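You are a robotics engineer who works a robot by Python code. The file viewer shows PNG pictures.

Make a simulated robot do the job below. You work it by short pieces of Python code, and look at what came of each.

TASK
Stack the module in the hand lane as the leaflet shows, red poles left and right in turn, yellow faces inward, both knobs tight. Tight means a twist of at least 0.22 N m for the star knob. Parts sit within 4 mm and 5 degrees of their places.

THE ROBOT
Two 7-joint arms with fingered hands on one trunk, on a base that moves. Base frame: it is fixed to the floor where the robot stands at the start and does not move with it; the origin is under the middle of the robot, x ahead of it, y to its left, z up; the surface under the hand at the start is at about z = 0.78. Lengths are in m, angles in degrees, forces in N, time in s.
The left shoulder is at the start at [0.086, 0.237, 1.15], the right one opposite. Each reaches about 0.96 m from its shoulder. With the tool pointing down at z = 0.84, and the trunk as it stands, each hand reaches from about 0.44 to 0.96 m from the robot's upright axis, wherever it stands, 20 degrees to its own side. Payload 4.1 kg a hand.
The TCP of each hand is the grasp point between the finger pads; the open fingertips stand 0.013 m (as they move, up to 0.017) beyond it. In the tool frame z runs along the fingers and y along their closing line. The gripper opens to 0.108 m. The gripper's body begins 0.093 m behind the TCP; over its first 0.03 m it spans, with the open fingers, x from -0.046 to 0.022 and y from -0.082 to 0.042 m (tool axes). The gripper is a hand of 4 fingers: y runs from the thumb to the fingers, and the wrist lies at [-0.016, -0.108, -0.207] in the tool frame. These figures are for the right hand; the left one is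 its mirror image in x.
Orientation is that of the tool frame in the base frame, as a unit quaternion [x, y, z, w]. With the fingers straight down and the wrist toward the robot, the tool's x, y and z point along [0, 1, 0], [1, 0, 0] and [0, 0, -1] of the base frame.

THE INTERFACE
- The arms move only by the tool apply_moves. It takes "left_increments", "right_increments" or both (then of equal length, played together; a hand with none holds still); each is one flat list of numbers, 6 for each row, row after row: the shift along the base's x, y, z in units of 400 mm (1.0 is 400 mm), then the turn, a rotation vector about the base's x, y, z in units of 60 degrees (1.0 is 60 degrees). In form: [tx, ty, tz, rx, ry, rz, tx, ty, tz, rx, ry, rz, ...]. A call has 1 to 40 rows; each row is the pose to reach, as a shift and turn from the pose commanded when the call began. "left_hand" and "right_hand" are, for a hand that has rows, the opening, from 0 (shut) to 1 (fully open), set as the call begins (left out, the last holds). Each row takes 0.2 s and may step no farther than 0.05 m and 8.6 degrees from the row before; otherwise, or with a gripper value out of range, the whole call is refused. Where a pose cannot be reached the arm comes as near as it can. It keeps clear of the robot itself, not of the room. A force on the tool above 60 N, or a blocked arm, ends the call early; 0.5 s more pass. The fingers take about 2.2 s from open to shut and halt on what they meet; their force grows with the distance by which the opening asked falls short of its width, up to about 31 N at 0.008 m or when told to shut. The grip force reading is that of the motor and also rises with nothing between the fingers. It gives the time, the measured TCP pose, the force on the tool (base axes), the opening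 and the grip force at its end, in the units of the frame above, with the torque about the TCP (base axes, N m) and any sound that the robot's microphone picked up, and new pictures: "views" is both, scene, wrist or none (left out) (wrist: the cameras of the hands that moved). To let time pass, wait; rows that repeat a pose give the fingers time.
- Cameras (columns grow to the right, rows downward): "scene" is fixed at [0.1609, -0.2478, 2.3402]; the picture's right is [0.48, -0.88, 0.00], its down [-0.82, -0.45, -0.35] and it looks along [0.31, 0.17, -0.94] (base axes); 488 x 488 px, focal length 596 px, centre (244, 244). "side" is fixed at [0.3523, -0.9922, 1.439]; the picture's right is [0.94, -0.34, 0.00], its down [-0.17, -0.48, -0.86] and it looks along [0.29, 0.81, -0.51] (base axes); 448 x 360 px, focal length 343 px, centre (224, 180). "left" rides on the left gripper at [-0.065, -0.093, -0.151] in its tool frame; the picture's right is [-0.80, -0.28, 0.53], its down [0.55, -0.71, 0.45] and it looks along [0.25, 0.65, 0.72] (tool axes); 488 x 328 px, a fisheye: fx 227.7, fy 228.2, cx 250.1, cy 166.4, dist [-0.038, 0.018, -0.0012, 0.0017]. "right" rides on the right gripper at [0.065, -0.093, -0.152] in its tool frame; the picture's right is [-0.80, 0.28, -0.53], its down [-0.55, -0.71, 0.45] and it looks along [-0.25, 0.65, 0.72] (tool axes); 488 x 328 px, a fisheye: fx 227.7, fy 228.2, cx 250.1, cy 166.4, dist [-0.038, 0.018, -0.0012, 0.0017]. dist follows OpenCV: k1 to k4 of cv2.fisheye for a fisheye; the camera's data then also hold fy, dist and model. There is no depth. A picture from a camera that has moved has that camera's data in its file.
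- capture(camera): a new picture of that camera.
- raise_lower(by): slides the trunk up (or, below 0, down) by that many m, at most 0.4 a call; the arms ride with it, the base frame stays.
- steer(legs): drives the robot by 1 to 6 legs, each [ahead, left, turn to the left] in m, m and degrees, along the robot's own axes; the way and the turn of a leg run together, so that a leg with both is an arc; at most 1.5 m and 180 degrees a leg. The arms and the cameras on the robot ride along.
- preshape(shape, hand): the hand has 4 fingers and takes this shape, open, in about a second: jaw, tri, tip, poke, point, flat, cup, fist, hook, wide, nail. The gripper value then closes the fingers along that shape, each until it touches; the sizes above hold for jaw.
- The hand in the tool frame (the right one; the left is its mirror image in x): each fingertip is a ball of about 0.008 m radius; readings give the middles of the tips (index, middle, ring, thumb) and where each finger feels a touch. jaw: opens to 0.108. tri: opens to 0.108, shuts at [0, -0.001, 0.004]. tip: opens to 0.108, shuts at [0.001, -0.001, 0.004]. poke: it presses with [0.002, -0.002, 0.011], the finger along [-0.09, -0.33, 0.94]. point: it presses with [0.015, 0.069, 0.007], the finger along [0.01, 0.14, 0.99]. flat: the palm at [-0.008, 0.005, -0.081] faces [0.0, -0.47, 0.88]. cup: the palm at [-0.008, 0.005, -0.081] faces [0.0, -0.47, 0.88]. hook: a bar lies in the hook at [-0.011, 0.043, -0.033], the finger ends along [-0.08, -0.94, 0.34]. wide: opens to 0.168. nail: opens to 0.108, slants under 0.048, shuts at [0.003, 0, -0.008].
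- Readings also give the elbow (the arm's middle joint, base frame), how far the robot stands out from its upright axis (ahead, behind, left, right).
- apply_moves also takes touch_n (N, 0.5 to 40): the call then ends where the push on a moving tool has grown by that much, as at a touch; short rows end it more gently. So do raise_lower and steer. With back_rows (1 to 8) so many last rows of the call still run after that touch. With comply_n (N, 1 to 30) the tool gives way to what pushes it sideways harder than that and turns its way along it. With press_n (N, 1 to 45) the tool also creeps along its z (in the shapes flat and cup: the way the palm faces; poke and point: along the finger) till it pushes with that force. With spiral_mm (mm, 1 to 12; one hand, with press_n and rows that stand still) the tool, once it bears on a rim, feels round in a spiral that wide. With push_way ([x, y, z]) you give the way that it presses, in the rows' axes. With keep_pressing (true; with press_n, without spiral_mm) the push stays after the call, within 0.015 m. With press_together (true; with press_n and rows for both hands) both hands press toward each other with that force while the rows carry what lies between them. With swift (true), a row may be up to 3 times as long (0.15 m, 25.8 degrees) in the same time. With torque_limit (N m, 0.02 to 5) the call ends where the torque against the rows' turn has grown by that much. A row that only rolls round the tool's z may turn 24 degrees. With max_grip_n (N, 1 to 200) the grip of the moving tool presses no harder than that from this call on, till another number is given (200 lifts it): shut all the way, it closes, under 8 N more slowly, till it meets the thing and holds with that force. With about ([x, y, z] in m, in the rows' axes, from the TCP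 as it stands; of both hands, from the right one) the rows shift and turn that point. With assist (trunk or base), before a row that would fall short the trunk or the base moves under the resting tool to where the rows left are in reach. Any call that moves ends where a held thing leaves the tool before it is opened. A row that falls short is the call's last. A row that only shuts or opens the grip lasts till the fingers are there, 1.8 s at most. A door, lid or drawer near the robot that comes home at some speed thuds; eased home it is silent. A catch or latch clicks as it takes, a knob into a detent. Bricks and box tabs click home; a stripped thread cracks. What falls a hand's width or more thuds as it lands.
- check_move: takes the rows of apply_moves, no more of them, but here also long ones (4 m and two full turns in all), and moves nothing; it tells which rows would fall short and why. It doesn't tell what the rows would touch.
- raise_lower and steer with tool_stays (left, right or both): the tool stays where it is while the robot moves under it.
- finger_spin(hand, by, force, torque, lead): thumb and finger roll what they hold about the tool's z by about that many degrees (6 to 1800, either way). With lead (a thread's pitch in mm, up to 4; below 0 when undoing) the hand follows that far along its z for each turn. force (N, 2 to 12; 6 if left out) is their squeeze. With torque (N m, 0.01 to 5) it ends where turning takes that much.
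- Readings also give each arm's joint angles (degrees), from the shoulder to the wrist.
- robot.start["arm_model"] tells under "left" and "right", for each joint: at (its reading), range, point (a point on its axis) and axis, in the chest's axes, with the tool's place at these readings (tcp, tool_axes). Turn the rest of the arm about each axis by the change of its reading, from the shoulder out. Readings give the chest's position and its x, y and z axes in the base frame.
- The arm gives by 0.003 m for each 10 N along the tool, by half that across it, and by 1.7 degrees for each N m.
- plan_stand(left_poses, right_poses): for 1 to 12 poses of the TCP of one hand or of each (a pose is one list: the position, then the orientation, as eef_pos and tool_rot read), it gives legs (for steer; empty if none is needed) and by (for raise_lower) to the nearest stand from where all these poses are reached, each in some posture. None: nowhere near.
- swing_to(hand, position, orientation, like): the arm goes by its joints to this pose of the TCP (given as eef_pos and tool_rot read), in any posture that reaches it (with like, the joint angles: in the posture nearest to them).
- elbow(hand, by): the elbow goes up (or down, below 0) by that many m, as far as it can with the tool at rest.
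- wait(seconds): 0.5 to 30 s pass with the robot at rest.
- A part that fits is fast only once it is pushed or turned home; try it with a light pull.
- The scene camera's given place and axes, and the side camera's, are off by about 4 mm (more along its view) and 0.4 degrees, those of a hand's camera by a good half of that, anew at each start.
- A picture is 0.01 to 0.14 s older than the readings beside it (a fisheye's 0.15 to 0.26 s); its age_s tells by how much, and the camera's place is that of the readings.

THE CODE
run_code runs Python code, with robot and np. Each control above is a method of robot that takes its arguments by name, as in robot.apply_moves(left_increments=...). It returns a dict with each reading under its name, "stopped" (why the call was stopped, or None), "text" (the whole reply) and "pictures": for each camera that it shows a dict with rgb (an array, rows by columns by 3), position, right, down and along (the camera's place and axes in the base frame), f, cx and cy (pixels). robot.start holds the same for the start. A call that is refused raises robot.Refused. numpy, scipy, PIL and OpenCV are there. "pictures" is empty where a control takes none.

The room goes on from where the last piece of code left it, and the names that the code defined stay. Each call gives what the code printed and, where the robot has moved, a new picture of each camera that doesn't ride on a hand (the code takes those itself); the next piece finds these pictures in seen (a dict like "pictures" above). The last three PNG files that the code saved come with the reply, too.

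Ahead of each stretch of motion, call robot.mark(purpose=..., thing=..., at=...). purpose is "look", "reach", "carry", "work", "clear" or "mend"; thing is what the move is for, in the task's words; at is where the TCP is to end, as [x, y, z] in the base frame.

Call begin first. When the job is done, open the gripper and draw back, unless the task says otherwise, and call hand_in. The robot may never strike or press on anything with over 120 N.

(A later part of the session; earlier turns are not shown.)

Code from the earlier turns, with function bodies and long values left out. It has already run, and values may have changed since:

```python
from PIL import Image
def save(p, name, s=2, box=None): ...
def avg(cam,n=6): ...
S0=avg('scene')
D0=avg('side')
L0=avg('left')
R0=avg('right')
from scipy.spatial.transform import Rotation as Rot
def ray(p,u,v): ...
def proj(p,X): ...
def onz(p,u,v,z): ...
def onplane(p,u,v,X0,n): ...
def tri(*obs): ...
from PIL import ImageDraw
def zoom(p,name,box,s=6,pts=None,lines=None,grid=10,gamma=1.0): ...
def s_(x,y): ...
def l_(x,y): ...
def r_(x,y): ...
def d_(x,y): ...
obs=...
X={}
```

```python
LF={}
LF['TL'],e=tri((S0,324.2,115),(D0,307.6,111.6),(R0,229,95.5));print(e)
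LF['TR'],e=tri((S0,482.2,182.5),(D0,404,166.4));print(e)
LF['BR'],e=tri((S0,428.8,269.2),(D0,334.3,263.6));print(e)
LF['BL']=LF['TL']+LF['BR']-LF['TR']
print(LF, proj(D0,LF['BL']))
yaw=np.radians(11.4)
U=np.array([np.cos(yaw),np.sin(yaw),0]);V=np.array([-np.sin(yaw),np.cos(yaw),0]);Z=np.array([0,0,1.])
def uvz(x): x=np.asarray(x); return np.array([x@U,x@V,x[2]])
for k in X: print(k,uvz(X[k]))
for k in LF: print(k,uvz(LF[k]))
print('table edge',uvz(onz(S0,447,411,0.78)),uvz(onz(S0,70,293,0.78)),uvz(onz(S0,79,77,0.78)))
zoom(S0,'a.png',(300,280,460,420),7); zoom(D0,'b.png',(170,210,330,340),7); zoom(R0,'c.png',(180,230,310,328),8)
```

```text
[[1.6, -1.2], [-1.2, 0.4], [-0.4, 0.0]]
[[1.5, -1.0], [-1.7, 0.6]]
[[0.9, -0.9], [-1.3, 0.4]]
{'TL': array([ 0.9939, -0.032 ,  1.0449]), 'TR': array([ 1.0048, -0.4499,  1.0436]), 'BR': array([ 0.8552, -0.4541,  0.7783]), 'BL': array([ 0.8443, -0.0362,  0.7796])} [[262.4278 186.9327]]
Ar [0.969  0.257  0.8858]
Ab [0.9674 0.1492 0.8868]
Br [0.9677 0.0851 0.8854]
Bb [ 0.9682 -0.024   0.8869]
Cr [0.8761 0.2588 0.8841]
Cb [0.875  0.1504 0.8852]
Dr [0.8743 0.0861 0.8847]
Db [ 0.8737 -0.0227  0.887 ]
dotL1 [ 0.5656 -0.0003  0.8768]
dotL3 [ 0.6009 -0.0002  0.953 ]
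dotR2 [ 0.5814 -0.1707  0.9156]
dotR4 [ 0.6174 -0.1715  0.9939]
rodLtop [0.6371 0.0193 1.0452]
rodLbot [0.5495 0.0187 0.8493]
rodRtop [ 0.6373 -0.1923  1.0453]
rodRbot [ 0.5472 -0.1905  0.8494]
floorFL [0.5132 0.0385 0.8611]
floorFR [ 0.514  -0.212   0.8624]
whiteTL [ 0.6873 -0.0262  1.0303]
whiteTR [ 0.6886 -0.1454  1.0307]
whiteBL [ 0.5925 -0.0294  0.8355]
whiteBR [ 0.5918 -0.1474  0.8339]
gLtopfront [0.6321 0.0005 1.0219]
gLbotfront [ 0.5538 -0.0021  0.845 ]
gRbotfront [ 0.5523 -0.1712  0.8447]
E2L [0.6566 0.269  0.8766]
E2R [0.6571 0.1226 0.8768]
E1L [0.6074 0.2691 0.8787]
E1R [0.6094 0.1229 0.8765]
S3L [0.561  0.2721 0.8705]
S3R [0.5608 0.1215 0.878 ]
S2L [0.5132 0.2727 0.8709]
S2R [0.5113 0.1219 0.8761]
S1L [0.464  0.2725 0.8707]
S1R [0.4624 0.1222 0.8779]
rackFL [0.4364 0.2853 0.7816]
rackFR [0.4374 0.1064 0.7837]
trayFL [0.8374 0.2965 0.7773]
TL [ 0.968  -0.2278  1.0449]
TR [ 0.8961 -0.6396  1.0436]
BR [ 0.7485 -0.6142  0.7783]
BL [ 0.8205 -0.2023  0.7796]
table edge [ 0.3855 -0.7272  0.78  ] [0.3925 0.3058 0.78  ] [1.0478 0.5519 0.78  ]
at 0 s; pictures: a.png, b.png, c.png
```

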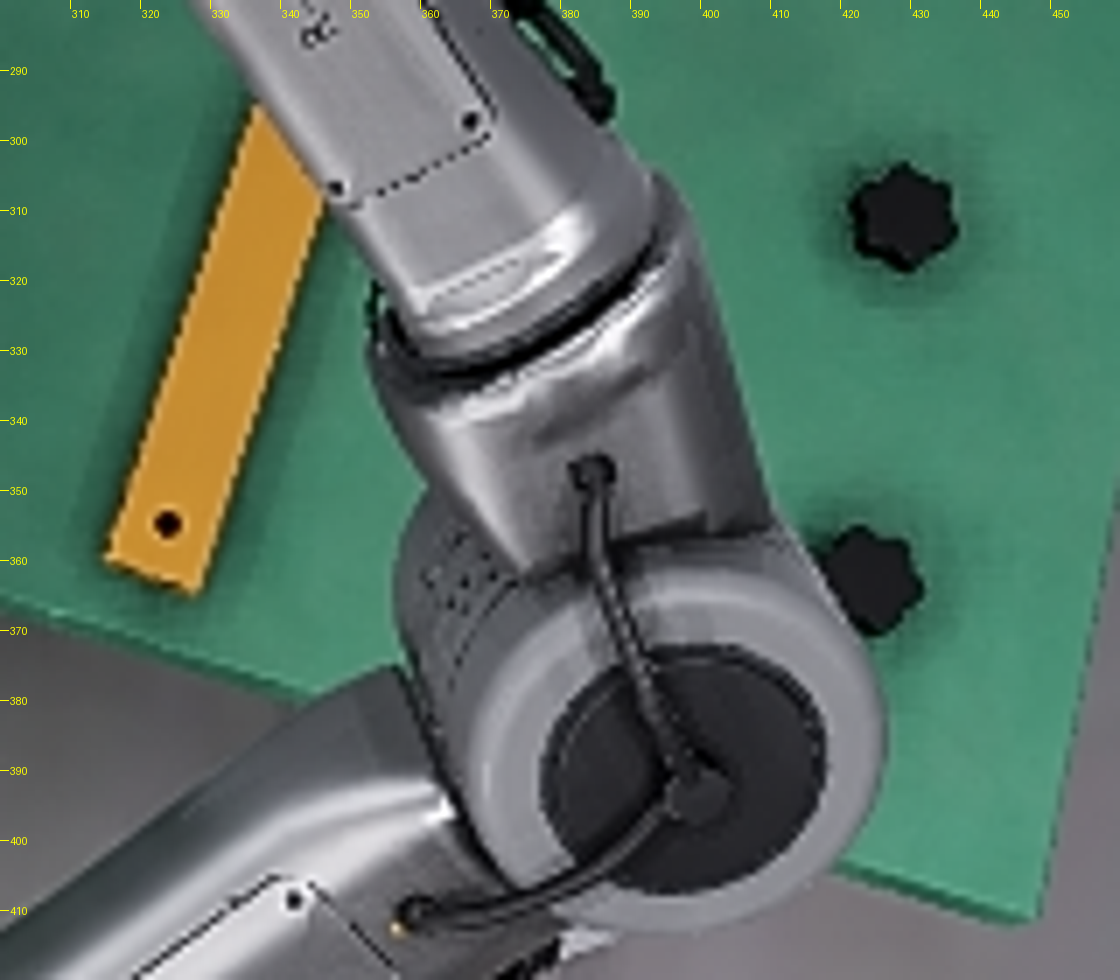

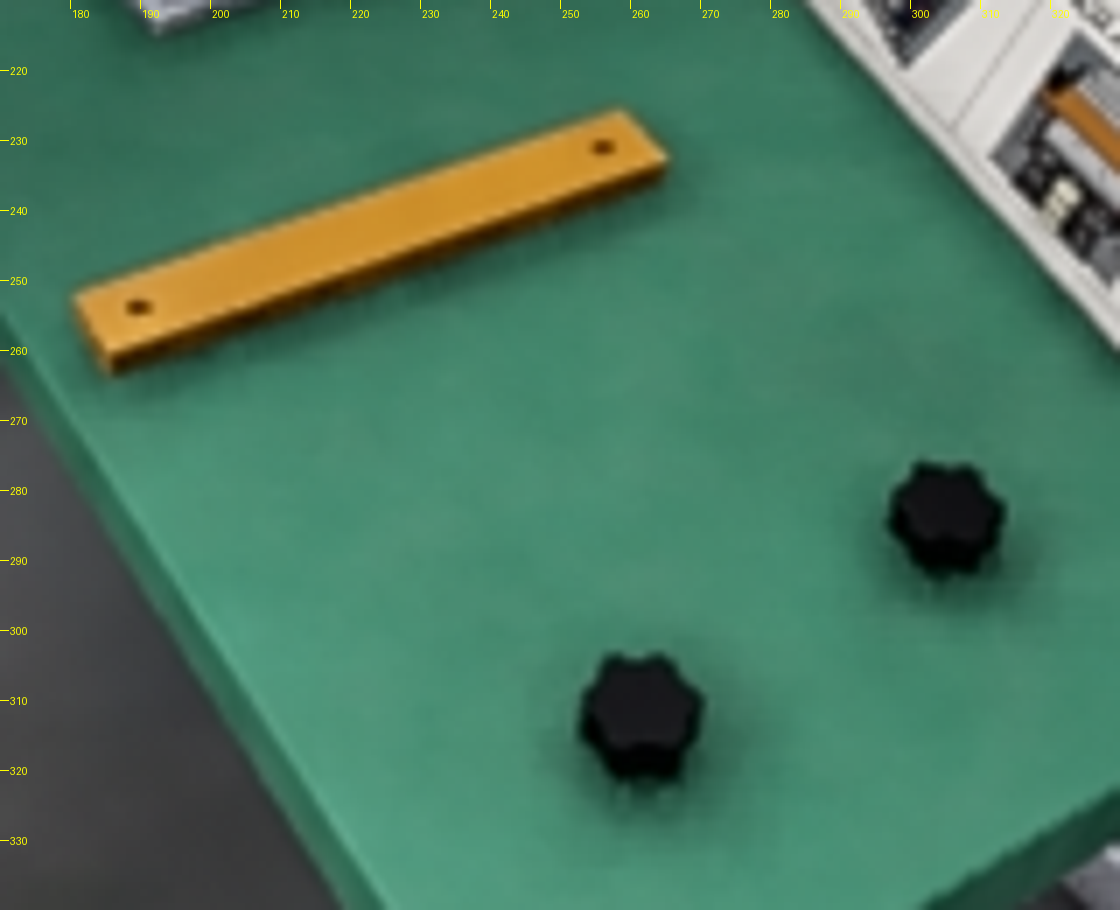

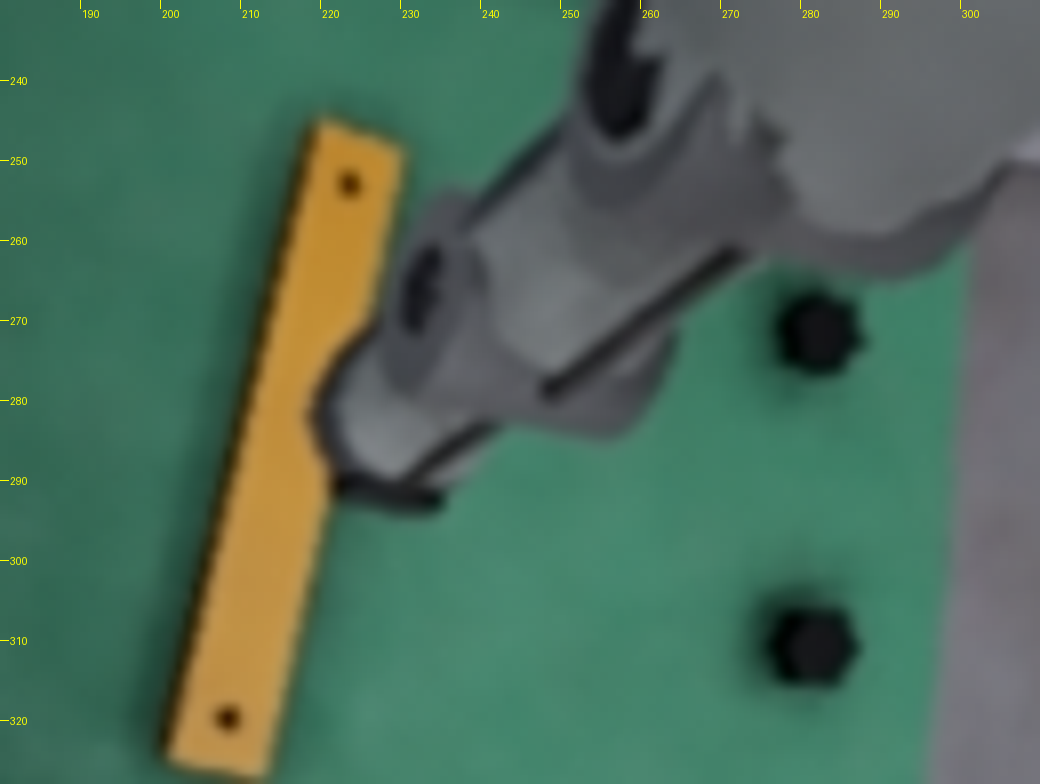

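```python
def s2(x,y): return (S0,300+x/7,280+y/7)
def d2(x,y): return (D0,170+x/7,210+y/7)
def r2(x,y): return (R0,180+x/8,230+y/8)
obs2={'holeN':[s2(168,523),d2(139,307),r2(228,718)],'holeF':[d2(602,148),r2(349,184)],
'barNL':[s2(103,558),d2(73,297),r2(168,762)],'barNR':[s2(199,591),d2(112,356),r2(268,779)],
'barFL':[d2(622,109),r2(320,118)],'barFR':[d2(668,156),r2(405,151)],
'knobF':[s2(904,216),d2(947,505),r2(821,335)],'knobN':[s2(869,581),d2(642,703),r2(816,648)]}
for k,o in obs2.items():
    X[k],e=tri(*o); print(k,X[k],uvz(X[k]),e)
AM=robot.start['arm_model']
ST=robot.start
def chest(st=None):
    st=st or ST
    return np.array(st['chest position']),np.array(st['chest axes']).T
def fk(side,q,ch=None,full=False):
    m=AM[side]; R=np.eye(3); t=np.zeros(3); pts=[];axs=[]
    for i in range(7):
        p=np.array(m['point'][i]);a=np.array(m['axis'][i]);a=a/np.linalg.norm(a)
        pts.append(R@p+t);axs.append(R@a)
        Ri=Rot.from_rotvec(a*np.radians(q[i]-m['at'][i])).as_matrix()
        t=R@(p-Ri@p)+t; R=R@Ri
    tcp=R@np.array(m['tcp'])+t; Rt=R@np.array(m['tool_axes']).T
    c,C=ch if ch is not None else chest()
    if full: return C@tcp+c,C@Rt,np.array(pts)@C.T+c,np.array(axs)@C.T
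    return C@tcp+c,C@Rt
for s in ['left','right']:
    p,R,pts,axs=fk(s,ST[s+'_joint angles'],full=True); print(p,ST[s+'_eef_pos']); print(pts); print('tool frame',(pts[4:]-p)@R, axs[4:]@R)
def ik(side,p,R,q0,ch=None,w=0.0,it=100,qref=None):
    rg=np.array(AM[side]['range']);q=np.array(q0,float)
    for i in range(it):
        pp,RR,pts,axs=fk(side,q,ch,True)
        e=np.r_[p-pp,0.3*Rot.from_matrix(R@RR.T).as_rotvec()]
        J=np.r_[np.cross(axs,pp-pts).T,0.3*axs.T]
        if np.linalg.norm(e)<2e-4 and (w==0 or i>30): break
        free=np.ones(7)
        for rep in range(3):
            Jf=J*free
            Ji=Jf.T@np.linalg.inv(Jf@Jf.T+1e-4*np.eye(6))
            dq=Ji@e
            if w:
                mid=rg.mean(1) if qref is None else np.array(qref);half=(rg[:,1]-rg[:,0])/2
                g=-((q-mid)/half)**3
                dq+=w*free*((np.eye(7)-Ji@Jf)@g)
            dq=np.degrees(dq);dq*=min(1,15/max(np.abs(dq).max(),1e-9))
            bad=((q+dq>rg[:,1]-2)&(dq>0))|((q+dq<rg[:,0]+2)&(dq<0))
            if not (bad&(free>0)).any(): break
            free[bad]=0
        q=np.clip(q+dq,rg[:,0]+2,rg[:,1]-2)
    pp,RR=fk(side,q,ch)
    return q,np.linalg.norm(p-pp),np.degrees(Rot.from_matrix(R@RR.T).magnitude())
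```

```text
holeN [ 0.4997 -0.3024  0.7936] [ 0.4301 -0.3952  0.7936] [[0.8, -0.1], [-0.6, -0.0], [-0.3, -0.4]]
holeF [ 0.7092 -0.2747  0.7927] [ 0.6409 -0.4094  0.7927] [[-0.3, 0.1], [0.2, -0.3]]
barNL [ 0.4767 -0.2873  0.793 ] [ 0.4105 -0.3759  0.793 ] [[0.9, 0.0], [-0.8, -0.1], [-0.4, -0.6]]
barNR [ 0.4828 -0.3241  0.7935] [ 0.4092 -0.4132  0.7935] [[1.1, 0.0], [-0.9, -0.1], [-0.5, -0.5]]
barFL [ 0.7277 -0.2542  0.7933] [ 0.6631 -0.393   0.7933] [[-0.3, 0.2], [0.2, -0.3]]
barFR [ 0.7318 -0.2907  0.7943] [ 0.6599 -0.4296  0.7943] [[-0.4, 0.2], [0.2, -0.3]]
knobF [ 0.7369 -0.4983  0.7981] [ 0.6238 -0.6342  0.7981] [[1.3, -0.0], [-1.3, -0.0], [-0.3, -0.5]]
knobN [ 0.6018 -0.5384  0.7993] [ 0.4835 -0.6467  0.7993] [[1.0, 0.1], [-1.1, -0.1], [-0.3, -0.4]]
[0.5248 0.3967 1.1719] [0.528, 0.3969, 1.1695]
[[0.0703 0.1669 1.1437]
 [0.0857 0.2386 1.1498]
 [0.1127 0.35   1.1564]
 [0.2    0.6031 1.1905]
 [0.2704 0.5425 1.2497]
 [0.4161 0.4127 1.3786]
 [0.4492 0.4128 1.3347]]
tool frame [[ 0.1459 -0.2542 -0.0783]
 [ 0.0162 -0.1083 -0.207 ]
 [ 0.0162 -0.0752 -0.163 ]] [[ 0.7643 -0.4724  0.4389]
 [-0.6429 -0.6117  0.4611]
 [-0.0001 -0.6018 -0.7987]]
[ 0.5861 -0.1003  1.2638] [0.5914, -0.1003, 1.2607]
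[[ 0.0703 -0.1644  1.1437]
 [ 0.0915 -0.2303  1.1689]
 [ 0.1823 -0.2889  1.2077]
 [ 0.403  -0.4008  1.3154]
 [ 0.4576 -0.3325  1.3827]
 [ 0.4774 -0.1168  1.4705]
 [ 0.5105 -0.1167  1.4266]]
tool frame [[-0.232  -0.1287 -0.1192]
 [-0.0163 -0.1082 -0.207 ]
 [-0.0163 -0.0751 -0.163 ]] [[ 0.7964  0.2823 -0.5348]
 [ 0.5664 -0.6582  0.496 ]
 [ 0.      0.6018  0.7987]]
at 0 s; pictures: none, as the robot has not moved
```

```python
tl=np.radians(25)
Sx=np.sin(tl)*U+np.cos(tl)*Z; Nx=-np.cos(tl)*U+np.sin(tl)*Z
def W(u,v,z): return u*U+v*V+z*Z
O=W(0.592,-0.0865,0.835)
def F(a,w,h): return O+a*Nx+w*V+h*Sx
def toF(x): d=np.asarray(x)-O; return np.array([d@Nx,d@V,d@Sx])
def RM(y,z): y=np.asarray(y,float);z=np.asarray(z,float); return np.stack([np.cross(y,z),y,z],1)
for k in ['dotL1','dotR2','dotL3','dotR4','rodLtop','rodLbot','rodRtop','rodRbot','floorFL','floorFR','whiteTL','whiteTR','whiteBL','whiteBR','gLtopfront','gLbotfront','gRbotfront']: print(k,toF(X[k]))
Rpick=RM(U,-Z); RA=RM(Sx,-Nx); RB=RM(-Sx,-Nx); Rpick2=RM(-U,-Z)
poses={'E1':(W(0.608,0.196,0.868),Rpick),'S1':(W(0.463,0.196,0.885),Rpick),'A':(W(0.968,0.203,0.87),Rpick),'Aup':(W(0.968,0.203,1.0),Rpick),'B':(W(0.968,0.031,0.87),Rpick),'Bup':(W(0.968,0.031,1.05),Rpick),
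'pA0':(F(0.1,0,0.007),RA),'pA0out':(F(0.15,0,0.02),RA),'pA3':(F(0.15,0,0.13),RA),'pB1':(F(0.12,0,0.075),RB),'pB1out':(F(0.16,0,0.085),RB),'pB4':(F(0.12,0,0.19),RB)}
def Rz(d): return Rot.from_euler('z',d,degrees=True).as_matrix()
def chest_at(x,y,th,dz=0):
    c,C=chest(); return Rz(th)@c+[x,y,dz],Rz(th)@C
rng=np.random.default_rng(0)
def allik(side,p,R,ch,n=12):
    rg=np.array(AM[side]['range']);out=[]
    for i in range(n):
        q,e,er=ik(side,p,R,rng.uniform(rg[:,0],rg[:,1]),ch,w=0.3,it=80)
        if e<0.002 and er<0.5 and not any(np.abs(q-o).max()<25 for o in out): out.append(q)
    return out
import time
t=time.time()
ch=chest_at(0,0,-25)
for k,(p,R) in poses.items():
    print(k)
    for q in allik('left',p,R,ch,10): print('   ',q.round(0),fk('left',q,ch,True)[2][3])
print(time.time()-t)
```

```text
dotL1 [0.0416 0.0862 0.0267]
dotR2 [ 0.0437 -0.0842  0.0685]
dotL3 [0.0418 0.0863 0.1107]
dotR4 [ 0.0442 -0.085   0.1548]
rodLtop [0.0479 0.1058 0.2096]
rodLbot [ 0.0446  0.1052 -0.005 ]
rodRtop [ 0.0478 -0.1058  0.2097]
rodRbot [ 0.0467 -0.104  -0.0059]
floorFL [ 0.0825  0.125  -0.0096]
floorFR [ 0.0823 -0.1255 -0.0081]
whiteTL [-0.0039  0.0603  0.2173]
whiteTR [-0.0048 -0.0589  0.2181]
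whiteBL [-0.0002  0.0571  0.0007]
whiteBR [-0.0003 -0.0609 -0.0011]
gLtopfront [0.0427 0.087  0.1864]
gLbotfront [ 0.0389  0.0844 -0.0071]
gRbotfront [ 0.0401 -0.0847 -0.008 ]
E1
    [  5. 123. -59. 142.   9. -44. 130.] [0.3179 0.4875 1.3304]
    [ 91.   9. 116. 132. -46. -84. -92.] [ 0.5202 -0.0093  1.1533]
    [-60.  94.  24. 141.  26. -61. 100.] [0.2577 0.5578 1.2039]
    [ -40.   83.   32.  128. -129.   69. -114.] [0.2454 0.5651 1.1323]
    [  50.  118.  -77.  132. -133.   48.  -87.] [0.3047 0.5127 1.2948]
S1
A
    [ 63.  29.  73.  52. -32. -70. -22.] [0.5451 0.1721 1.0313]
    [ 36.  74. -35.  69.  57. -56.  43.] [0.4597 0.4322 1.08  ]
    [  54.   81.  -68.   46.  -88.   43. -162.] [0.4772 0.422  1.1484]
    [ 38.  43.  23.  61.  14. -78.   9.] [0.4914 0.3001 0.9622]
Aup
    [ 41.  70. -12.  69.  49. -78.  31.] [0.4803 0.4085 1.0847]
    [ 51.  84. -46.  72.  68. -63.  41.] [0.4626 0.4385 1.1659]
    [ 67.  89. -73.  73.  77. -54.  45.] [0.4594 0.436  1.2118]
    [ 94.  34. 117.  72. 110.  59. 120.] [0.5613 0.1371 1.2164]
B
    [ 84.  15. 117.  70. 119.  50. 134.] [0.54   0.0418 1.1137]
    [  72.   68.  -86.   46.  -96.   46. -142.] [0.5339 0.3299 1.1644]
    [ 62.  69. -74.  70.  59. -54.  65.] [0.5225 0.3517 1.1293]
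Bup
    [ 80.  22.  61.  48. -45. -80.  -6.] [0.5546 0.084  1.13  ]
    [  87.   73.  -85.   45.  -94.   62. -150.] [0.5227 0.3326 1.2442]
    [ 84.  75. -84.  71.  73. -64.  57.] [0.5168 0.3485 1.2352]
    [ 98.  20. 109.  71. 104.  61. 139.] [0.5389 0.042  1.2224]
pA0
    [ -19.    5.  -35.  142.   89.   60. -121.] [0.0778 0.245  0.7732]
    [-13.  10. -36. 119. -97. -68.  81.] [0.1233 0.2581 0.768 ]
pA0out
    [-12.  11. -45. 125. -98. -76.  73.] [0.1343 0.259  0.7672]
pA3
    [  0.   5. -38. 135. -86. -73.  50.] [0.1966 0.1915 0.7608]
pB1
    [  93.   59.  -88.  133. -108.   92.  130.] [0.5509 0.2394 1.2505]
pB1out
pB4
14.763561248779297
at 0 s; pictures: none, as the robot has not moved
```

```python
def pose(p,R): return [float(x) for x in p]+[float(x) for x in Rot.from_matrix(R).as_quat()]
def ps(keys):
    t=time.time()
    try:
        r=robot.plan_stand(left_poses=[pose(*poses[k]) for k in keys]); print(keys,r['text'],round(time.time()-t,1))
    except Exception as e: print(keys,e)
poses['C']=(W(0.875,0.204,0.87),Rpick);poses['D']=(W(0.875,0.031,0.87),Rpick);poses['Dup']=(W(0.85,0.1,1.0),Rpick)
for k in poses: ps([k])
ps(['E1','S1','C','D','pA0','pA0out','pA3','pB1','pB1out','pB4'])
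ps(['E1','S1','A','B','pA0','pA0out','pA3','pB1','pB1out','pB4'])
```

```text
['E1'] legs: []
by: 0.0 0.4
['S1'] legs: []
by: -0.1 0.4
['A'] legs: [[0.15, 0.075, 0.0]]
by: 0.0 0.5
['Aup'] legs: [[0.15, 0.075, 0.0]]
by: 0.0 0.6
['B'] legs: [[0.225, 0.0, 0.0]]
by: 0.0 0.5
['Bup'] legs: [[0.225, 0.0, 0.0]]
by: 0.0 0.4
['pA0'] legs: []
by: 0.0 0.4
['pA0out'] legs: []
by: 0.0 0.4
['pA3'] legs: []
by: 0.0 0.4
['pB1'] legs: []
by: 0.0 0.4
['pB1out'] legs: []
by: 0.0 0.5
['pB4'] legs: []
by: 0.0 0.4
['C'] legs: [[0.075, 0.0, 0.0]]
by: 0.0 0.3
['D'] legs: [[0.075, 0.0, 0.0]]
by: 0.0 0.4
['Dup'] legs: [[0.075, 0.0, 0.0]]
by: 0.0 0.4
['E1', 'S1', 'C', 'D', 'pA0', 'pA0out', 'pA3', 'pB1', 'pB1out', 'pB4'] legs: [[0.15, 0.0, 0.0]]
by: 0.2 0.6
['E1', 'S1', 'A', 'B', 'pA0', 'pA0out', 'pA3', 'pB1', 'pB1out', 'pB4'] legs: [[0.15, 0.075, 0.0], [0.0, 0.0, -15.0]]
by: 0.2 0.9
at 0 s; pictures: scene, side
```

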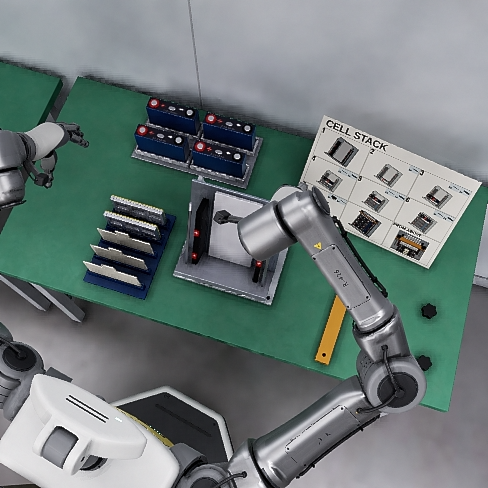

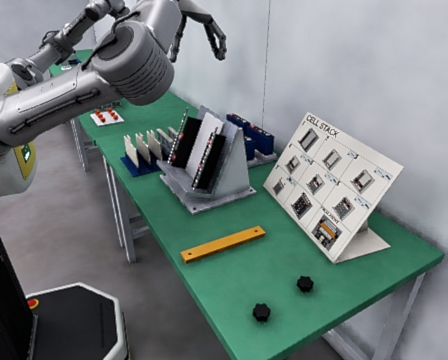

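```python
def rodB(a,th):
    K=np.array([[0,-a[2],a[1]],[a[2],0,-a[0]],[-a[1],a[0],0]])
    return np.eye(3)+np.sin(th)[:,None,None]*K+(1-np.cos(th))[:,None,None]*(K@K)
def fkB(side,Q):
    m=AM[side];n=len(Q);R=np.tile(np.eye(3),(n,1,1));t=np.zeros((n,3));pts=[];axs=[]
    for i in range(7):
        p=np.array(m['point'][i]);a=np.array(m['axis'][i]);a=a/np.linalg.norm(a)
        pts.append(R@p+t);axs.append(R@a)
        Ri=rodB(a,np.radians(Q[:,i]-m['at'][i]))
        t=np.einsum('nij,nj->ni',R,p-Ri@p)+t;R=R@Ri
    return R@np.array(m['tcp'])+t,R@np.array(m['tool_axes']).T,np.stack(pts,1),np.stack(axs,1)
def ikB(side,p,R,Q,it=40,w=0.3):
    # p,R in chest frame (n,3),(n,3,3)
    rg=np.array(AM[side]['range']);Q=Q.copy()
    for i in range(it):
        pp,RR,pts,axs=fkB(side,Q)
        e=np.c_[p-pp,0.3*Rot.from_matrix(R@RR.transpose(0,2,1)).as_rotvec()]
        J=np.concatenate([np.cross(axs,pp[:,None]-pts),0.3*axs],2).transpose(0,2,1)
        Ji=J.transpose(0,2,1)@np.linalg.inv(J@J.transpose(0,2,1)+(1e-3 if i<it/2 else 1e-5)*np.eye(6))
        dq=np.einsum('nij,nj->ni',Ji,e)
        if w and i<it-6:
            g=np.exp(-(Q-rg[:,0])/12)-np.exp(-(rg[:,1]-Q)/12)
            dq+=w*np.einsum('nij,nj->ni',np.eye(7)-Ji@J,g)
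        dq=np.degrees(dq);dq*=np.minimum(1,20/np.maximum(np.abs(dq).max(1),1e-9))[:,None]
        Q=np.clip(Q+dq,rg[:,0],rg[:,1])
    pp,RR,pts,axs=fkB(side,Q)
    err=np.linalg.norm(p-pp,axis=1)+0.3*Rot.from_matrix(R@RR.transpose(0,2,1)).magnitude()
    return Q,err,np.minimum(Q-rg[:,0],rg[:,1]-Q).min(1),pts
def best(side,plist,ch,n=40,fam=None):
    c,C=ch;rg=np.array(AM[side]['range'])
    p=np.repeat(np.array([C.T@(x[0]-c) for x in plist]),n,0);R=np.repeat(np.array([C.T@x[1] for x in plist]),n,0)
    Q,err,mg,pts=ikB(side,p,R,rng.uniform(rg[:,0],rg[:,1],(len(p),7)))
    sc=np.where(err<0.001,mg,-1)
    if fam: sc=np.where(Q[:,5]*fam>0,sc,-1)
    sc=sc.reshape(-1,n);i=sc.argmax(1)+np.arange(len(plist))*n
    return sc.max(1),Q[i],pts[i]@C.T+c
poses['E2f']=(W(0.657,0.196,0.868),Rpick2);poses['Cf']=(poses['C'][0],Rpick2);poses['Df']=(poses['D'][0],Rpick2)
poses['pA4']=(F(0.15,0,0.2),RA)
keys=['E1','S1','C','D','A','B','E2f','Cf','Df','pA0','pA0out','pA3','pA4','pB1','pB1out','pB4']
print(keys)
t=time.time()
for (x,y,th,dz) in [(0,0,0,0),(0,0,0,-.1),(0,0,0,.1),(0,0,11,0),(0.05,0,0,0),(0.05,0.05,0,0),(0.05,0.1,0,0),(0.05,0.15,0,0),(0.05,0.15,-15,0),(0.05,0.15,-15,-0.1),(0.05,0.15,-15,0.1),(0.1,0.15,0,0),(0.1,0.1,0,0.1),(0.1,0.2,-15,0),(0.1,0.25,-30,0),(0.05,0.25,-30,0),(0.15,0.075,-15,0.2),(0.15,0.3,-30,0),(0.15,0.35,-45,0)]:
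    sc,Q,pts=best('left',[poses[k] for k in keys],chest_at(x,y,th,dz))
    print((x,y,th,dz),sc.round(0).astype(int))
print(time.time()-t)
```

```text
['E1', 'S1', 'C', 'D', 'A', 'B', 'E2f', 'Cf', 'Df', 'pA0', 'pA0out', 'pA3', 'pA4', 'pB1', 'pB1out', 'pB4']
(0, 0, 0, 0) [25 -1 63 50 19 -1 20 -1 -1 33 28 24 22 32 28 35]
(0, 0, 0, -0.1) [25  6 57 52 32 -1 13 -1 -1 26 21 18 19 32 30 39]
(0, 0, 0, 0.1) [22  4 67 57 -1 -1 24 -1 -1 35 33 34 29 34 30 37]
(0, 0, 11, 0) [34  6 60 42 -1 -1 14 -1 -1 30 29 26 24 40 36 44]
(0.05, 0, 0, 0) [16 -1 53 56 58 51 24 -1 -1 31 28 20 17 24 21 31]
(0.05, 0.05, 0, 0) [14 -1 51 54 55 49 27 -1 -1 28 26 20 18 32 29 37]
(0.05, 0.1, 0, 0) [15 -1 50 50 61 45 29 -1 -1 23 19 16 13 36 35 40]
(0.05, 0.15, 0, 0) [17 -1 51 49 53 34 31 -1 -1 16 13 12 11 32 31 40]
(0.05, 0.15, -15, 0) [ 5 -1 38 43 50 52 34 -1 -1 21 17 17 14 37 29 39]
(0.05, 0.15, -15, -0.1) [ 8 -1 53 44 54 46 23 -1 -1 17 12 12 13 33 34 36]
(0.05, 0.15, -15, 0.1) [10 -1 45 44 64 50 36 -1 -1 23 20 20 19 31 30 40]
(0.1, 0.15, 0, 0) [ 8 -1 47 46 51 50 33 -1 -1 16 13 10  9 29 28 34]
(0.1, 0.1, 0, 0.1) [10 -1 46 50 63 50 38 -1 -1 24 23 19 17 28 27 38]
(0.1, 0.2, -15, 0) [ 1 -1 43 39 45 49 40 16 -1 13 10  8 10 33 33 35]
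(0.1, 0.25, -30, 0) [-1 -1 35 39 48 47 36 24 15 12  9  9 11 31 25 35]
(0.05, 0.25, -30, 0) [ 1 -1 45 42 51 51 38 14 -1 16 11 13 14 36 34 38]
(0.15, 0.075, -15, 0.2) [ 9  2 41 44 57 52 48 25 20 26 25 28 28 18 13 19]
(0.15, 0.3, -30, 0) [-1 -1 27 41 41 46 32 28 24  5  1  2  8 30 30 39]
(0.15, 0.35, -45, 0) [-1 -1 20 40 38 47 27 34 30  6  2  6  8 26 28 30]
14.992000341415405
at 0 s; pictures: none, as the robot has not moved
```

```python
CMD={s:(np.array(ST[s+'_eef_pos']),Rot.from_quat(ST[s+'_tool_rot']).as_matrix()) for s in ['left','right']}
def rows_from(side,plist,cur=None):
    p0,R0_=cur or CMD[side];out=[]
    for p,R in plist:
        out+=list((np.asarray(p)-p0)/0.4)+list(np.degrees(Rot.from_matrix(R@R0_.T).as_rotvec())/60)
    return [float(x) for x in out]
def chk(side,plist,**kw):
    try:
        r=robot.check_move(**{side+'_increments':rows_from(side,plist)},**kw); return r['text']
    except Exception as e: return 'REF '+str(e)
for k in ['C','D','A','B','S1','E1']:
    p,R=poses[k]; print(k,chk('left',[(p+[0,0,0.15],R),(p,R)]))
poses['S2']=(W(0.512,0.196,0.885),Rpick);poses['S1up']=(W(0.463,0.196,1.0),Rpick)
keys=['E1','S1','S1up','S2','D','Dup','A','Aup','B','Bup','pA0','pA0out','pA3','pB1','pB1out','pB4']
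print(keys)
res=[]
for x in [0.03,0.08]:
  for y in [-0.12,-0.05,0.02]:
    for th in [-10,0,11]:
      for dz in [-0.15,0,0.2]:
        sc,Q,pts=best('left',[poses[k] for k in keys],chest_at(x,y,th,dz),n=24)
        print((x,y,th,dz),sc.round(0).astype(int))
```

```text
C every row is in reach
left fingertips at the last pose, as now bent (base frame): [[0.878, 0.375, 0.867], [0.876, 0.394, 0.867], [0.872, 0.411, 0.871], [0.756, 0.367, 0.868]]
D every row is in reach
left fingertips at the last pose, as now bent (base frame): [[0.912, 0.205, 0.867], [0.91, 0.224, 0.867], [0.906, 0.242, 0.871], [0.79, 0.197, 0.868]]
A every row is in reach
left fingertips at the last pose, as now bent (base frame): [[0.97, 0.392, 0.867], [0.967, 0.411, 0.867], [0.963, 0.429, 0.871], [0.847, 0.384, 0.868]]
B left hand would fall short: row 1, 2 (row 1: the arm is stretched; short by 0.02 m and 0.0 degrees; no clear posture reaches the last pose from here; it does with the base 0.1 m ahead and 0.0 to the left; it does with the tool turned by [6.0, -29.0, 0.0] degrees about the base axes; with assist the robot looks for a place from which the rows are in reach)
left fingertips at the last pose, as now bent (base frame): [[1.004, 0.224, 0.867], [1.001, 0.243, 0.867], [0.997, 0.26, 0.871], [0.881, 0.215, 0.868]]
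S1 left hand would fall short: row 1, 2 (row 1: joint 4 at its end (1 is at the shoulder); short by 0.116 m and 7.0 degrees; another posture of the arm reaches the last pose; with assist the robot looks for a place from which the rows are in reach)
left fingertips at the last pose, as now bent (base frame): [[0.476, 0.286, 0.882], [0.473, 0.304, 0.882], [0.47, 0.322, 0.886], [0.353, 0.277, 0.883]]
E1 every row is in reach
left fingertips at the last pose, as now bent (base frame): [[0.618, 0.314, 0.865], [0.615, 0.333, 0.865], [0.612, 0.351, 0.869], [0.495, 0.306, 0.866]]
['E1', 'S1', 'S1up', 'S2', 'D', 'Dup', 'A', 'Aup', 'B', 'Bup', 'pA0', 'pA0out', 'pA3', 'pB1', 'pB1out', 'pB4']
(0.03, -0.12, -10, -0.15) [29  8 14 15 50 40 49 25 50 31 -1 -1 -1 11  9 22]
(0.03, -0.12, -10, 0) [25  4  3 11 55 39 47 49 55 49 20 13  2  6  2 15]
(0.03, -0.12, -10, 0.2) [34 16  8 19 65 55 -1 35 -1 54 44 40 30 17 11 15]
(0.03, -0.12, 0, -0.15) [30 11 21 19 48 49 -1 -1 35 -1  5 -1 -1 18 16 33]
(0.03, -0.12, 0, 0) [30  5  9 15 62 34 -1 -1 32 30 23 16  8 14 10 22]
(0.03, -0.12, 0, 0.2) [35 16  7 20 52 42 -1 -1 -1 27 38 40 34 23 18 23]
(0.03, -0.12, 11, -0.15) [36 13 25 21 54 48 -1 -1 -1 -1 12  5  5 26 23 34]
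(0.03, -0.12, 11, 0) [35 12 16 18 56 40 -1 -1 -1 -1 29 22 14 22 17 31]
(0.03, -0.12, 11, 0.2) [41 19 11 24 22 57 -1 -1 -1 -1 42 42 39 23 22 30]
(0.03, -0.05, -10, -0.15) [19 -1 13  8 51 42 55 50 50 40  8  3  1 17 16 31]
(0.03, -0.05, -10, 0) [19 -1 -1  0 49 39 55 54 60 50 20 19 10 13  9 20]
(0.03, -0.05, -10, 0.2) [27  9 -1 13 61 51 -1 51 -1 56 38 31 35 24 18 22]
(0.03, -0.05, 0, -0.15) [25  5 17 14 42 38 45 -1 41 -1 13  9  7 24 23 33]
(0.03, -0.05, 0, 0) [23  1  4  6 55 37 44 46 39 38 30 23 16 21 17 29]
(0.03, -0.05, 0, 0.2) [30 10  2 16 53 41 -1 33 -1 36 38 37 34 30 26 29]
(0.03, -0.05, 11, -0.15) [31 13 17 15 43 46 -1 -1 -1 -1 19 14 13 32 30 33]
(0.03, -0.05, 11, 0) [30  4  5 12 47 44 -1 -1 -1 -1 35 28 21 29 25 27]
(0.03, -0.05, 11, 0.2) [35 15  7 21 29 56 -1 -1 -1 -1 36 37 37 35 26 32]
(0.03, 0.02, -10, -0.15) [20 -1 10  4 51 46 55 46 37 42 17 13 11 26 25 24]
(0.03, 0.02, -10, 0) [14 -1 -1 -1 52 42 53 60 42 51 33 27 19 22 20 28]
(0.03, 0.02, -10, 0.2) [24  6 -1 10 65 50 39 61 -1 50 32 32 33 27 26 30]
(0.03, 0.02, 0, -0.15) [20  3 14 11 40 47 53 40 41 -1 22 16 13 32 31 35]
(0.03, 0.02, 0, 0) [19 -1  1  3 43 51 48 55 37 38 32 19 24 29 26 35]
(0.03, 0.02, 0, 0.2) [30 10 -1 15 50 55 -1 46 -1 36 32 33 31 38 35 31]
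(0.03, 0.02, 11, -0.15) [28  4 14 12 52 41 -1 -1 -1 -1 21 14 13 40 34 32]
(0.03, 0.02, 11, 0) [27  0  4  9 47 54 -1 -1 -1 -1 28 24 22 35 34 43]
(0.03, 0.02, 11, 0.2) [35 15  4 22 19 50 -1 -1 -1 -1 28 30 29 31 29 37]
(0.08, -0.12, -10, -0.15) [18  2 10  9 41 40 44 40 42 44 -1 -1 -1  4  3 19]
(0.08, -0.12, -10, 0) [17 -1  0  5 47 35 61 55 55 53 16 10 -1 -1 -1  7]
(0.08, -0.12, -10, 0.2) [27 17  5 16 64 50 42 62 45 47 37 42 27 10  6  7]
(0.08, -0.12, 0, -0.15) [24  5 16 12 49 40 47 42 50 35  1 -1 -1 11  9 26]
(0.08, -0.12, 0, 0) [22  1  3  7 46 42 54 59 42 53 20 13  3  6  2 14]
(0.08, -0.12, 0, 0.2) [29 13  4 17 57 51 -1 49 27 44 31 31 31 17 11 15]
(0.08, -0.12, 11, -0.15) [28  7 20 14 43 52 31 -1 40 -1  6  1 -1 18 16 28]
(0.08, -0.12, 11, 0) [27  4  6 13 55 48 27 33 26 37 24 17  9 14 10 23]
(0.08, -0.12, 11, 0.2) [32 15  7 19 48 57 -1 -1 -1 34 35 43 35 25 12 24]
(0.08, -0.05, -10, -0.15) [15 -1  8  1 47 38 55 46 39 33  5  1 -1 11 11 24]
(0.08, -0.05, -10, 0) [12 -1 -1 -1 43 46 47 43 57 52 22 16  6  7  4 13]
(0.08, -0.05, -10, 0.2) [21 10 -1 10 54 41 55 59 50 51 38 37 32 18 13 14]
(0.08, -0.05, 0, -0.15) [21 -1 10  6 41 46 36 33 52 48  9  5  3 18 17 31]
(0.08, -0.05, 0, 0) [15 -1 -1 -1 50 40 57 49 57 49 26 20 10 14 11 21]
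(0.08, -0.05, 0, 0.2) [24  7 -1 10 62 48 38 60 34 61 38 39 36 25 20 23]
(0.08, -0.05, 11, -0.15) [22 -1 16  7 44 49 40 30 42 -1 14  9  8 25 24 34]
(0.08, -0.05, 11, 0) [21 -1  2  4 52 38 48 50 42 42 30 24 16 22 18 29]
(0.08, -0.05, 11, 0.2) [30 10 -1 15 48 46 -1 40 -1 40 34 31 39 25 26 31]
(0.08, 0.02, -10, -0.15) [ 9 -1  4 -1 40 40 47 50 48 30 14 11  8 20 20 30]
(0.08, 0.02, -10, 0) [ 5 -1 -1 -1 43 51 60 46 57 52 30 25 16 17 15 22]
(0.08, 0.02, -10, 0.2) [18  3 -1  6 58 41 39 61 54 57 32 30 34 11 23 23]
(0.08, 0.02, 0, -0.15) [15 -1  8  3 41 36 45 38 43 45 19 14  9 27 26 34]
(0.08, 0.02, 0, 0) [10 -1 -1 -1 38 46 49 49 54 44 31 29 20 24 -1 29]
(0.08, 0.02, 0, 0.2) [23  6 -1  9 56 46 47 60 33 51 32 27 33 34 22 31]
(0.08, 0.02, 11, -0.15) [19  3 14  8 49 49 54 43 43 -1 18 11  9 34 33 35]
(0.08, 0.02, 11, 0) [18 -1  0  0 51 40 56 56 38 41 16 26 20 31 28 37]
(0.08, 0.02, 11, 0.2) [25 10 -1 15 40 49 -1 37 -1 37 30 31 30 24 25 36]
at 0 s; pictures: scene, side
```

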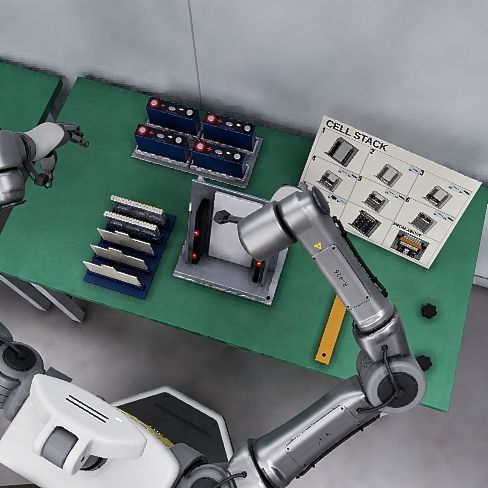

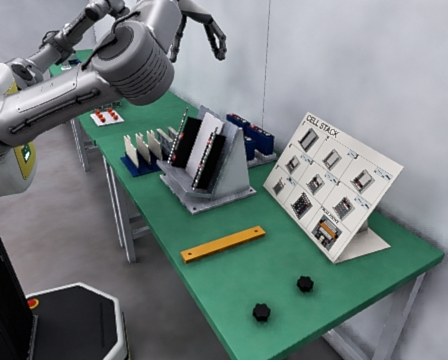

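```python
for i,u in enumerate([0.463,0.512,0.561]):
    poses[f'S{i+1}f']=(W(u,0.196,0.885),Rpick2);poses[f'S{i+1}fup']=(W(u,0.196,1.02),Rpick2)
poses['E1f']=(W(0.608,0.196,0.868),Rpick2);poses['pB0']=(F(0.1,0,0.007),RB);poses['pB0out']=(F(0.15,0,0.03),RB)
def sols(side,pr,ch,n=300,show=8):
    c,C=ch;rg=np.array(AM[side]['range'])
    Q,err,mg,pts=ikB(side,np.tile(C.T@(pr[0]-c),(n,1)),np.tile(C.T@pr[1],(n,1,1)),rng.uniform(rg[:,0],rg[:,1],(n,7)),it=60,w=0.15)
    out=[]
    for i in np.argsort(-mg):
        if err[i]<0.001 and not any(np.abs(Q[i]-o).max()<40 for o in out):
            out.append(Q[i])
            if len(out)<=show: print('    ',Q[i].round(0),'m',mg[i].round(0),'elbow',uvz(C@pts[i,3]+c).round(2))
    return out
ch=chest_at(0.04,0,0)
for k in ['E1','E1f','S1f','S1fup','S3f','C','B','pA0','pA3','pB0','pB1','pB4']:
    print(k);sols('left',poses[k],ch)
```

```text
E1
     [  31.   72.  -27.  126. -133.   83. -117.] m 18.0 elbow [0.37 0.52 1.06]
     [ 102.   79. -119.  126. -132.   54.  -81.] m 18.0 elbow [0.43 0.46 1.29]
     [  61.   83.  -68.  127. -130.   68. -100.] m 17.0 elbow [0.4  0.51 1.18]
     [116. -15. 138. 126. -48. -63. -91.] m 8.0 elbow [ 0.44 -0.07  1.24]
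     [  15.   37.  -15.  138.   19. -108.   48.] m 6.0 elbow [0.33 0.4  0.85]
     [  87.   84. -119.  141.   24.  -61.  112.] m 3.0 elbow [0.41 0.5  1.24]
     [  28.  -15.   21.  130.  -21. -112.  -16.] m 3.0 elbow [0.32 0.07 0.82]
     [ 39.  79. -59. 141.  32. -78.  90.] m 3.0 elbow [0.38 0.53 1.1 ]
E1f
     [  93.   64. -105.  100.  133.  -85. -128.] m 30.0 elbow [0.5  0.39 1.25]
     [  92.   63. -117.   82.  -46.   86.   31.] m 29.0 elbow [0.51 0.39 1.23]
     [108.  -8. 132. 101.  55.  92. -53.] m 15.0 elbow [ 0.48 -0.03  1.21]
     [ 101.  -12.  131.   80. -116. -100.  145.] m 11.0 elbow [ 0.48 -0.03  1.16]
S1f
     [ 79.  76. -97. 113. -58.  83.  53.] m 31.0 elbow [0.45 0.47 1.21]
     [ 102.   74. -113.  131.  131.  -70. -115.] m 13.0 elbow [0.46 0.43 1.29]
     [  49.   72.  -46.  132.  122. -101.  -95.] m 12.0 elbow [0.43 0.49 1.1 ]
     [ 48.  69. -54. 111. -69. 104.  64.] m 11.0 elbow [0.43 0.48 1.08]
     [120. -16. 140. 131.  55.  80. -65.] m 7.0 elbow [ 0.42 -0.08  1.26]
     [ 112.  -22.  140.  111. -116.  -90.  130.] m 1.0 elbow [ 0.42 -0.1   1.19]
S1fup
     [ 110.   81. -116.  115.  -43.   89.   50.] m 26.0 elbow [0.42 0.46 1.32]
     [ 121.   80. -113.  129.  148.  -84. -115.] m 15.0 elbow [0.4  0.44 1.36]
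     [ 79.  81. -76. 114. -49. 101.  62.] m 14.0 elbow [0.43 0.48 1.23]
     [  76.   81.  -55.  130.  143. -101.  -96.] m 14.0 elbow [0.43 0.49 1.23]
     [136. -10. 134. 129.  35.  87. -60.] m 13.0 elbow [ 0.38 -0.07  1.36]
     [ -53.  140.   62.  121.  152.  -86. -120.] m 7.0 elbow [0.38 0.43 1.36]
     [-51. 142.  40. 109. -33.  86.  38.] m 5.0 elbow [0.38 0.42 1.37]
     [ 126.  -18.  137.  114. -130.  -98.  130.] m 5.0 elbow [ 0.39 -0.1   1.28]
S3f
     [  92.   70. -101.  112.  132.  -83. -121.] m 32.0 elbow [0.48 0.42 1.25]
     [  93.   68. -115.   94.  -48.   84.   37.] m 31.0 elbow [0.49 0.41 1.25]
     [ 65.  68. -73.  92. -64. 102.  49.] m 13.0 elbow [0.47 0.45 1.14]
     [114. -11. 135. 112.  53.  88. -57.] m 12.0 elbow [ 0.46 -0.05  1.24]
     [ 106.  -16.  133.   92. -117.  -97.  140.] m 7.0 elbow [ 0.46 -0.06  1.18]
C
     [ 62.  61. -68.  88.  51. -59.  62.] m 56.0 elbow [0.49 0.42 1.1 ]
     [  87.   64. -109.   89.   58.  -39.   79.] m 38.0 elbow [0.5  0.4  1.21]
     [  90.   61. -111.   66.  -91.   35. -136.] m 36.0 elbow [0.51 0.37 1.23]
     [ 44.  41. -25.  84.  31. -79.  39.] m 36.0 elbow [0.47 0.36 0.97]
     [  69.   62.  -70.   67. -112.   52. -141.] m 31.0 elbow [0.5  0.41 1.14]
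     [ 50.   6.  23.  76.  -8. -86.  -1.] m 29.0 elbow [0.47 0.16 0.92]
     [ 99.  -2. 124.  66. -72. -48. -46.] m 21.0 elbow [0.52 0.03 1.17]
     [ 95.  -6. 125.  88. 129.  55. 110.] m 17.0 elbow [0.51 0.01 1.14]
B
     [  85.   31. -100.   48.   75.  -46.   60.] m 46.0 elbow [0.56 0.2  1.15]
     [ 73.  26. -59.  44.  47. -60.  48.] m 42.0 elbow [0.55 0.19 1.07]
     [ 69.  13. -19.  35.  15. -65.  31.] m 33.0 elbow [0.53 0.13 1.04]
     [ 74.   3.  25.  25. -22. -60.  18.] m 23.0 elbow [0.53 0.08 1.06]
     [ 94.  -1. 127.  49.  95.  40. 153.] m 19.0 elbow [0.52 0.04 1.14]
     [ 81.   0.  68.  19. -59. -52.  13.] m 17.0 elbow [0.53 0.07 1.1 ]
     [  88.    1.  117.   18. -106.  -44.   12.] m 16.0 elbow [0.53 0.06 1.12]
     [  83.   27.  -87.   17.  -91.   47. -157.] m 15.0 elbow [0.56 0.17 1.13]
pA0
     [  9.  11. -66. 110. -88. -81.  79.] m 34.0 elbow [0.24 0.24 0.77]
     [ -25.  -11.  -46.  132.   85.   34. -123.] m 12.0 elbow [0.01 0.14 0.79]
     [   4.   11.  -62.  133.   96.   75. -123.] m 11.0 elbow [0.2  0.25 0.76]
     [ -26.  -14.  -37.  111. -126.  -32.   96.] m 9.0 elbow [0.01 0.12 0.8 ]
pA3
     [  9.  -2. -58. 123. -83. -72.  52.] m 21.0 elbow [0.22 0.16 0.77]
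     [ 144.  -17. -126.  123. -109.  107.    4.] m 6.0 elbow [ 0.3  -0.13  1.33]
pB0
     [ 115.   19. -110.  117. -107.   64.  138.] m 27.0 elbow [0.5  0.07 1.32]
     [ 138.    6. -138.  136.   48.  -37.    1.] m 8.0 elbow [ 0.4  -0.02  1.4 ]
     [ 90.  27. -99. 138.  55. -94. -35.] m 6.0 elbow [0.56 0.16 1.17]
     [ 159.  -19. -146.  115.  -75.   -1.  141.] m 1.0 elbow [ 0.23 -0.13  1.37]
pB1
     [ 131.   22. -117.  118.  -94.   52.  130.] m 26.0 elbow [0.45 0.07 1.41]
     [  97.   30.  -82.  119. -109.   93.  121.] m 22.0 elbow [0.55 0.16 1.23]
     [ 146.   14. -135.  139.   60.  -33.  -13.] m 5.0 elbow [0.37 0.02 1.46]
     [ 94.  31. -89. 140.  66. -96. -39.] m 4.0 elbow [0.56 0.18 1.21]
pB4
     [ 132.   36. -110.  112.  -83.   61.  107.] m 32.0 elbow [0.45 0.17 1.44]
     [101.  39. -78. 135.  80. -95. -53.] m 9.0 elbow [0.54 0.22 1.28]
     [ 169.    5. -143.  131.  125.   -8.  -72.] m 1.0 elbow [ 0.21 -0.01  1.5 ]
at 0 s; pictures: none, as the robot has not moved
```

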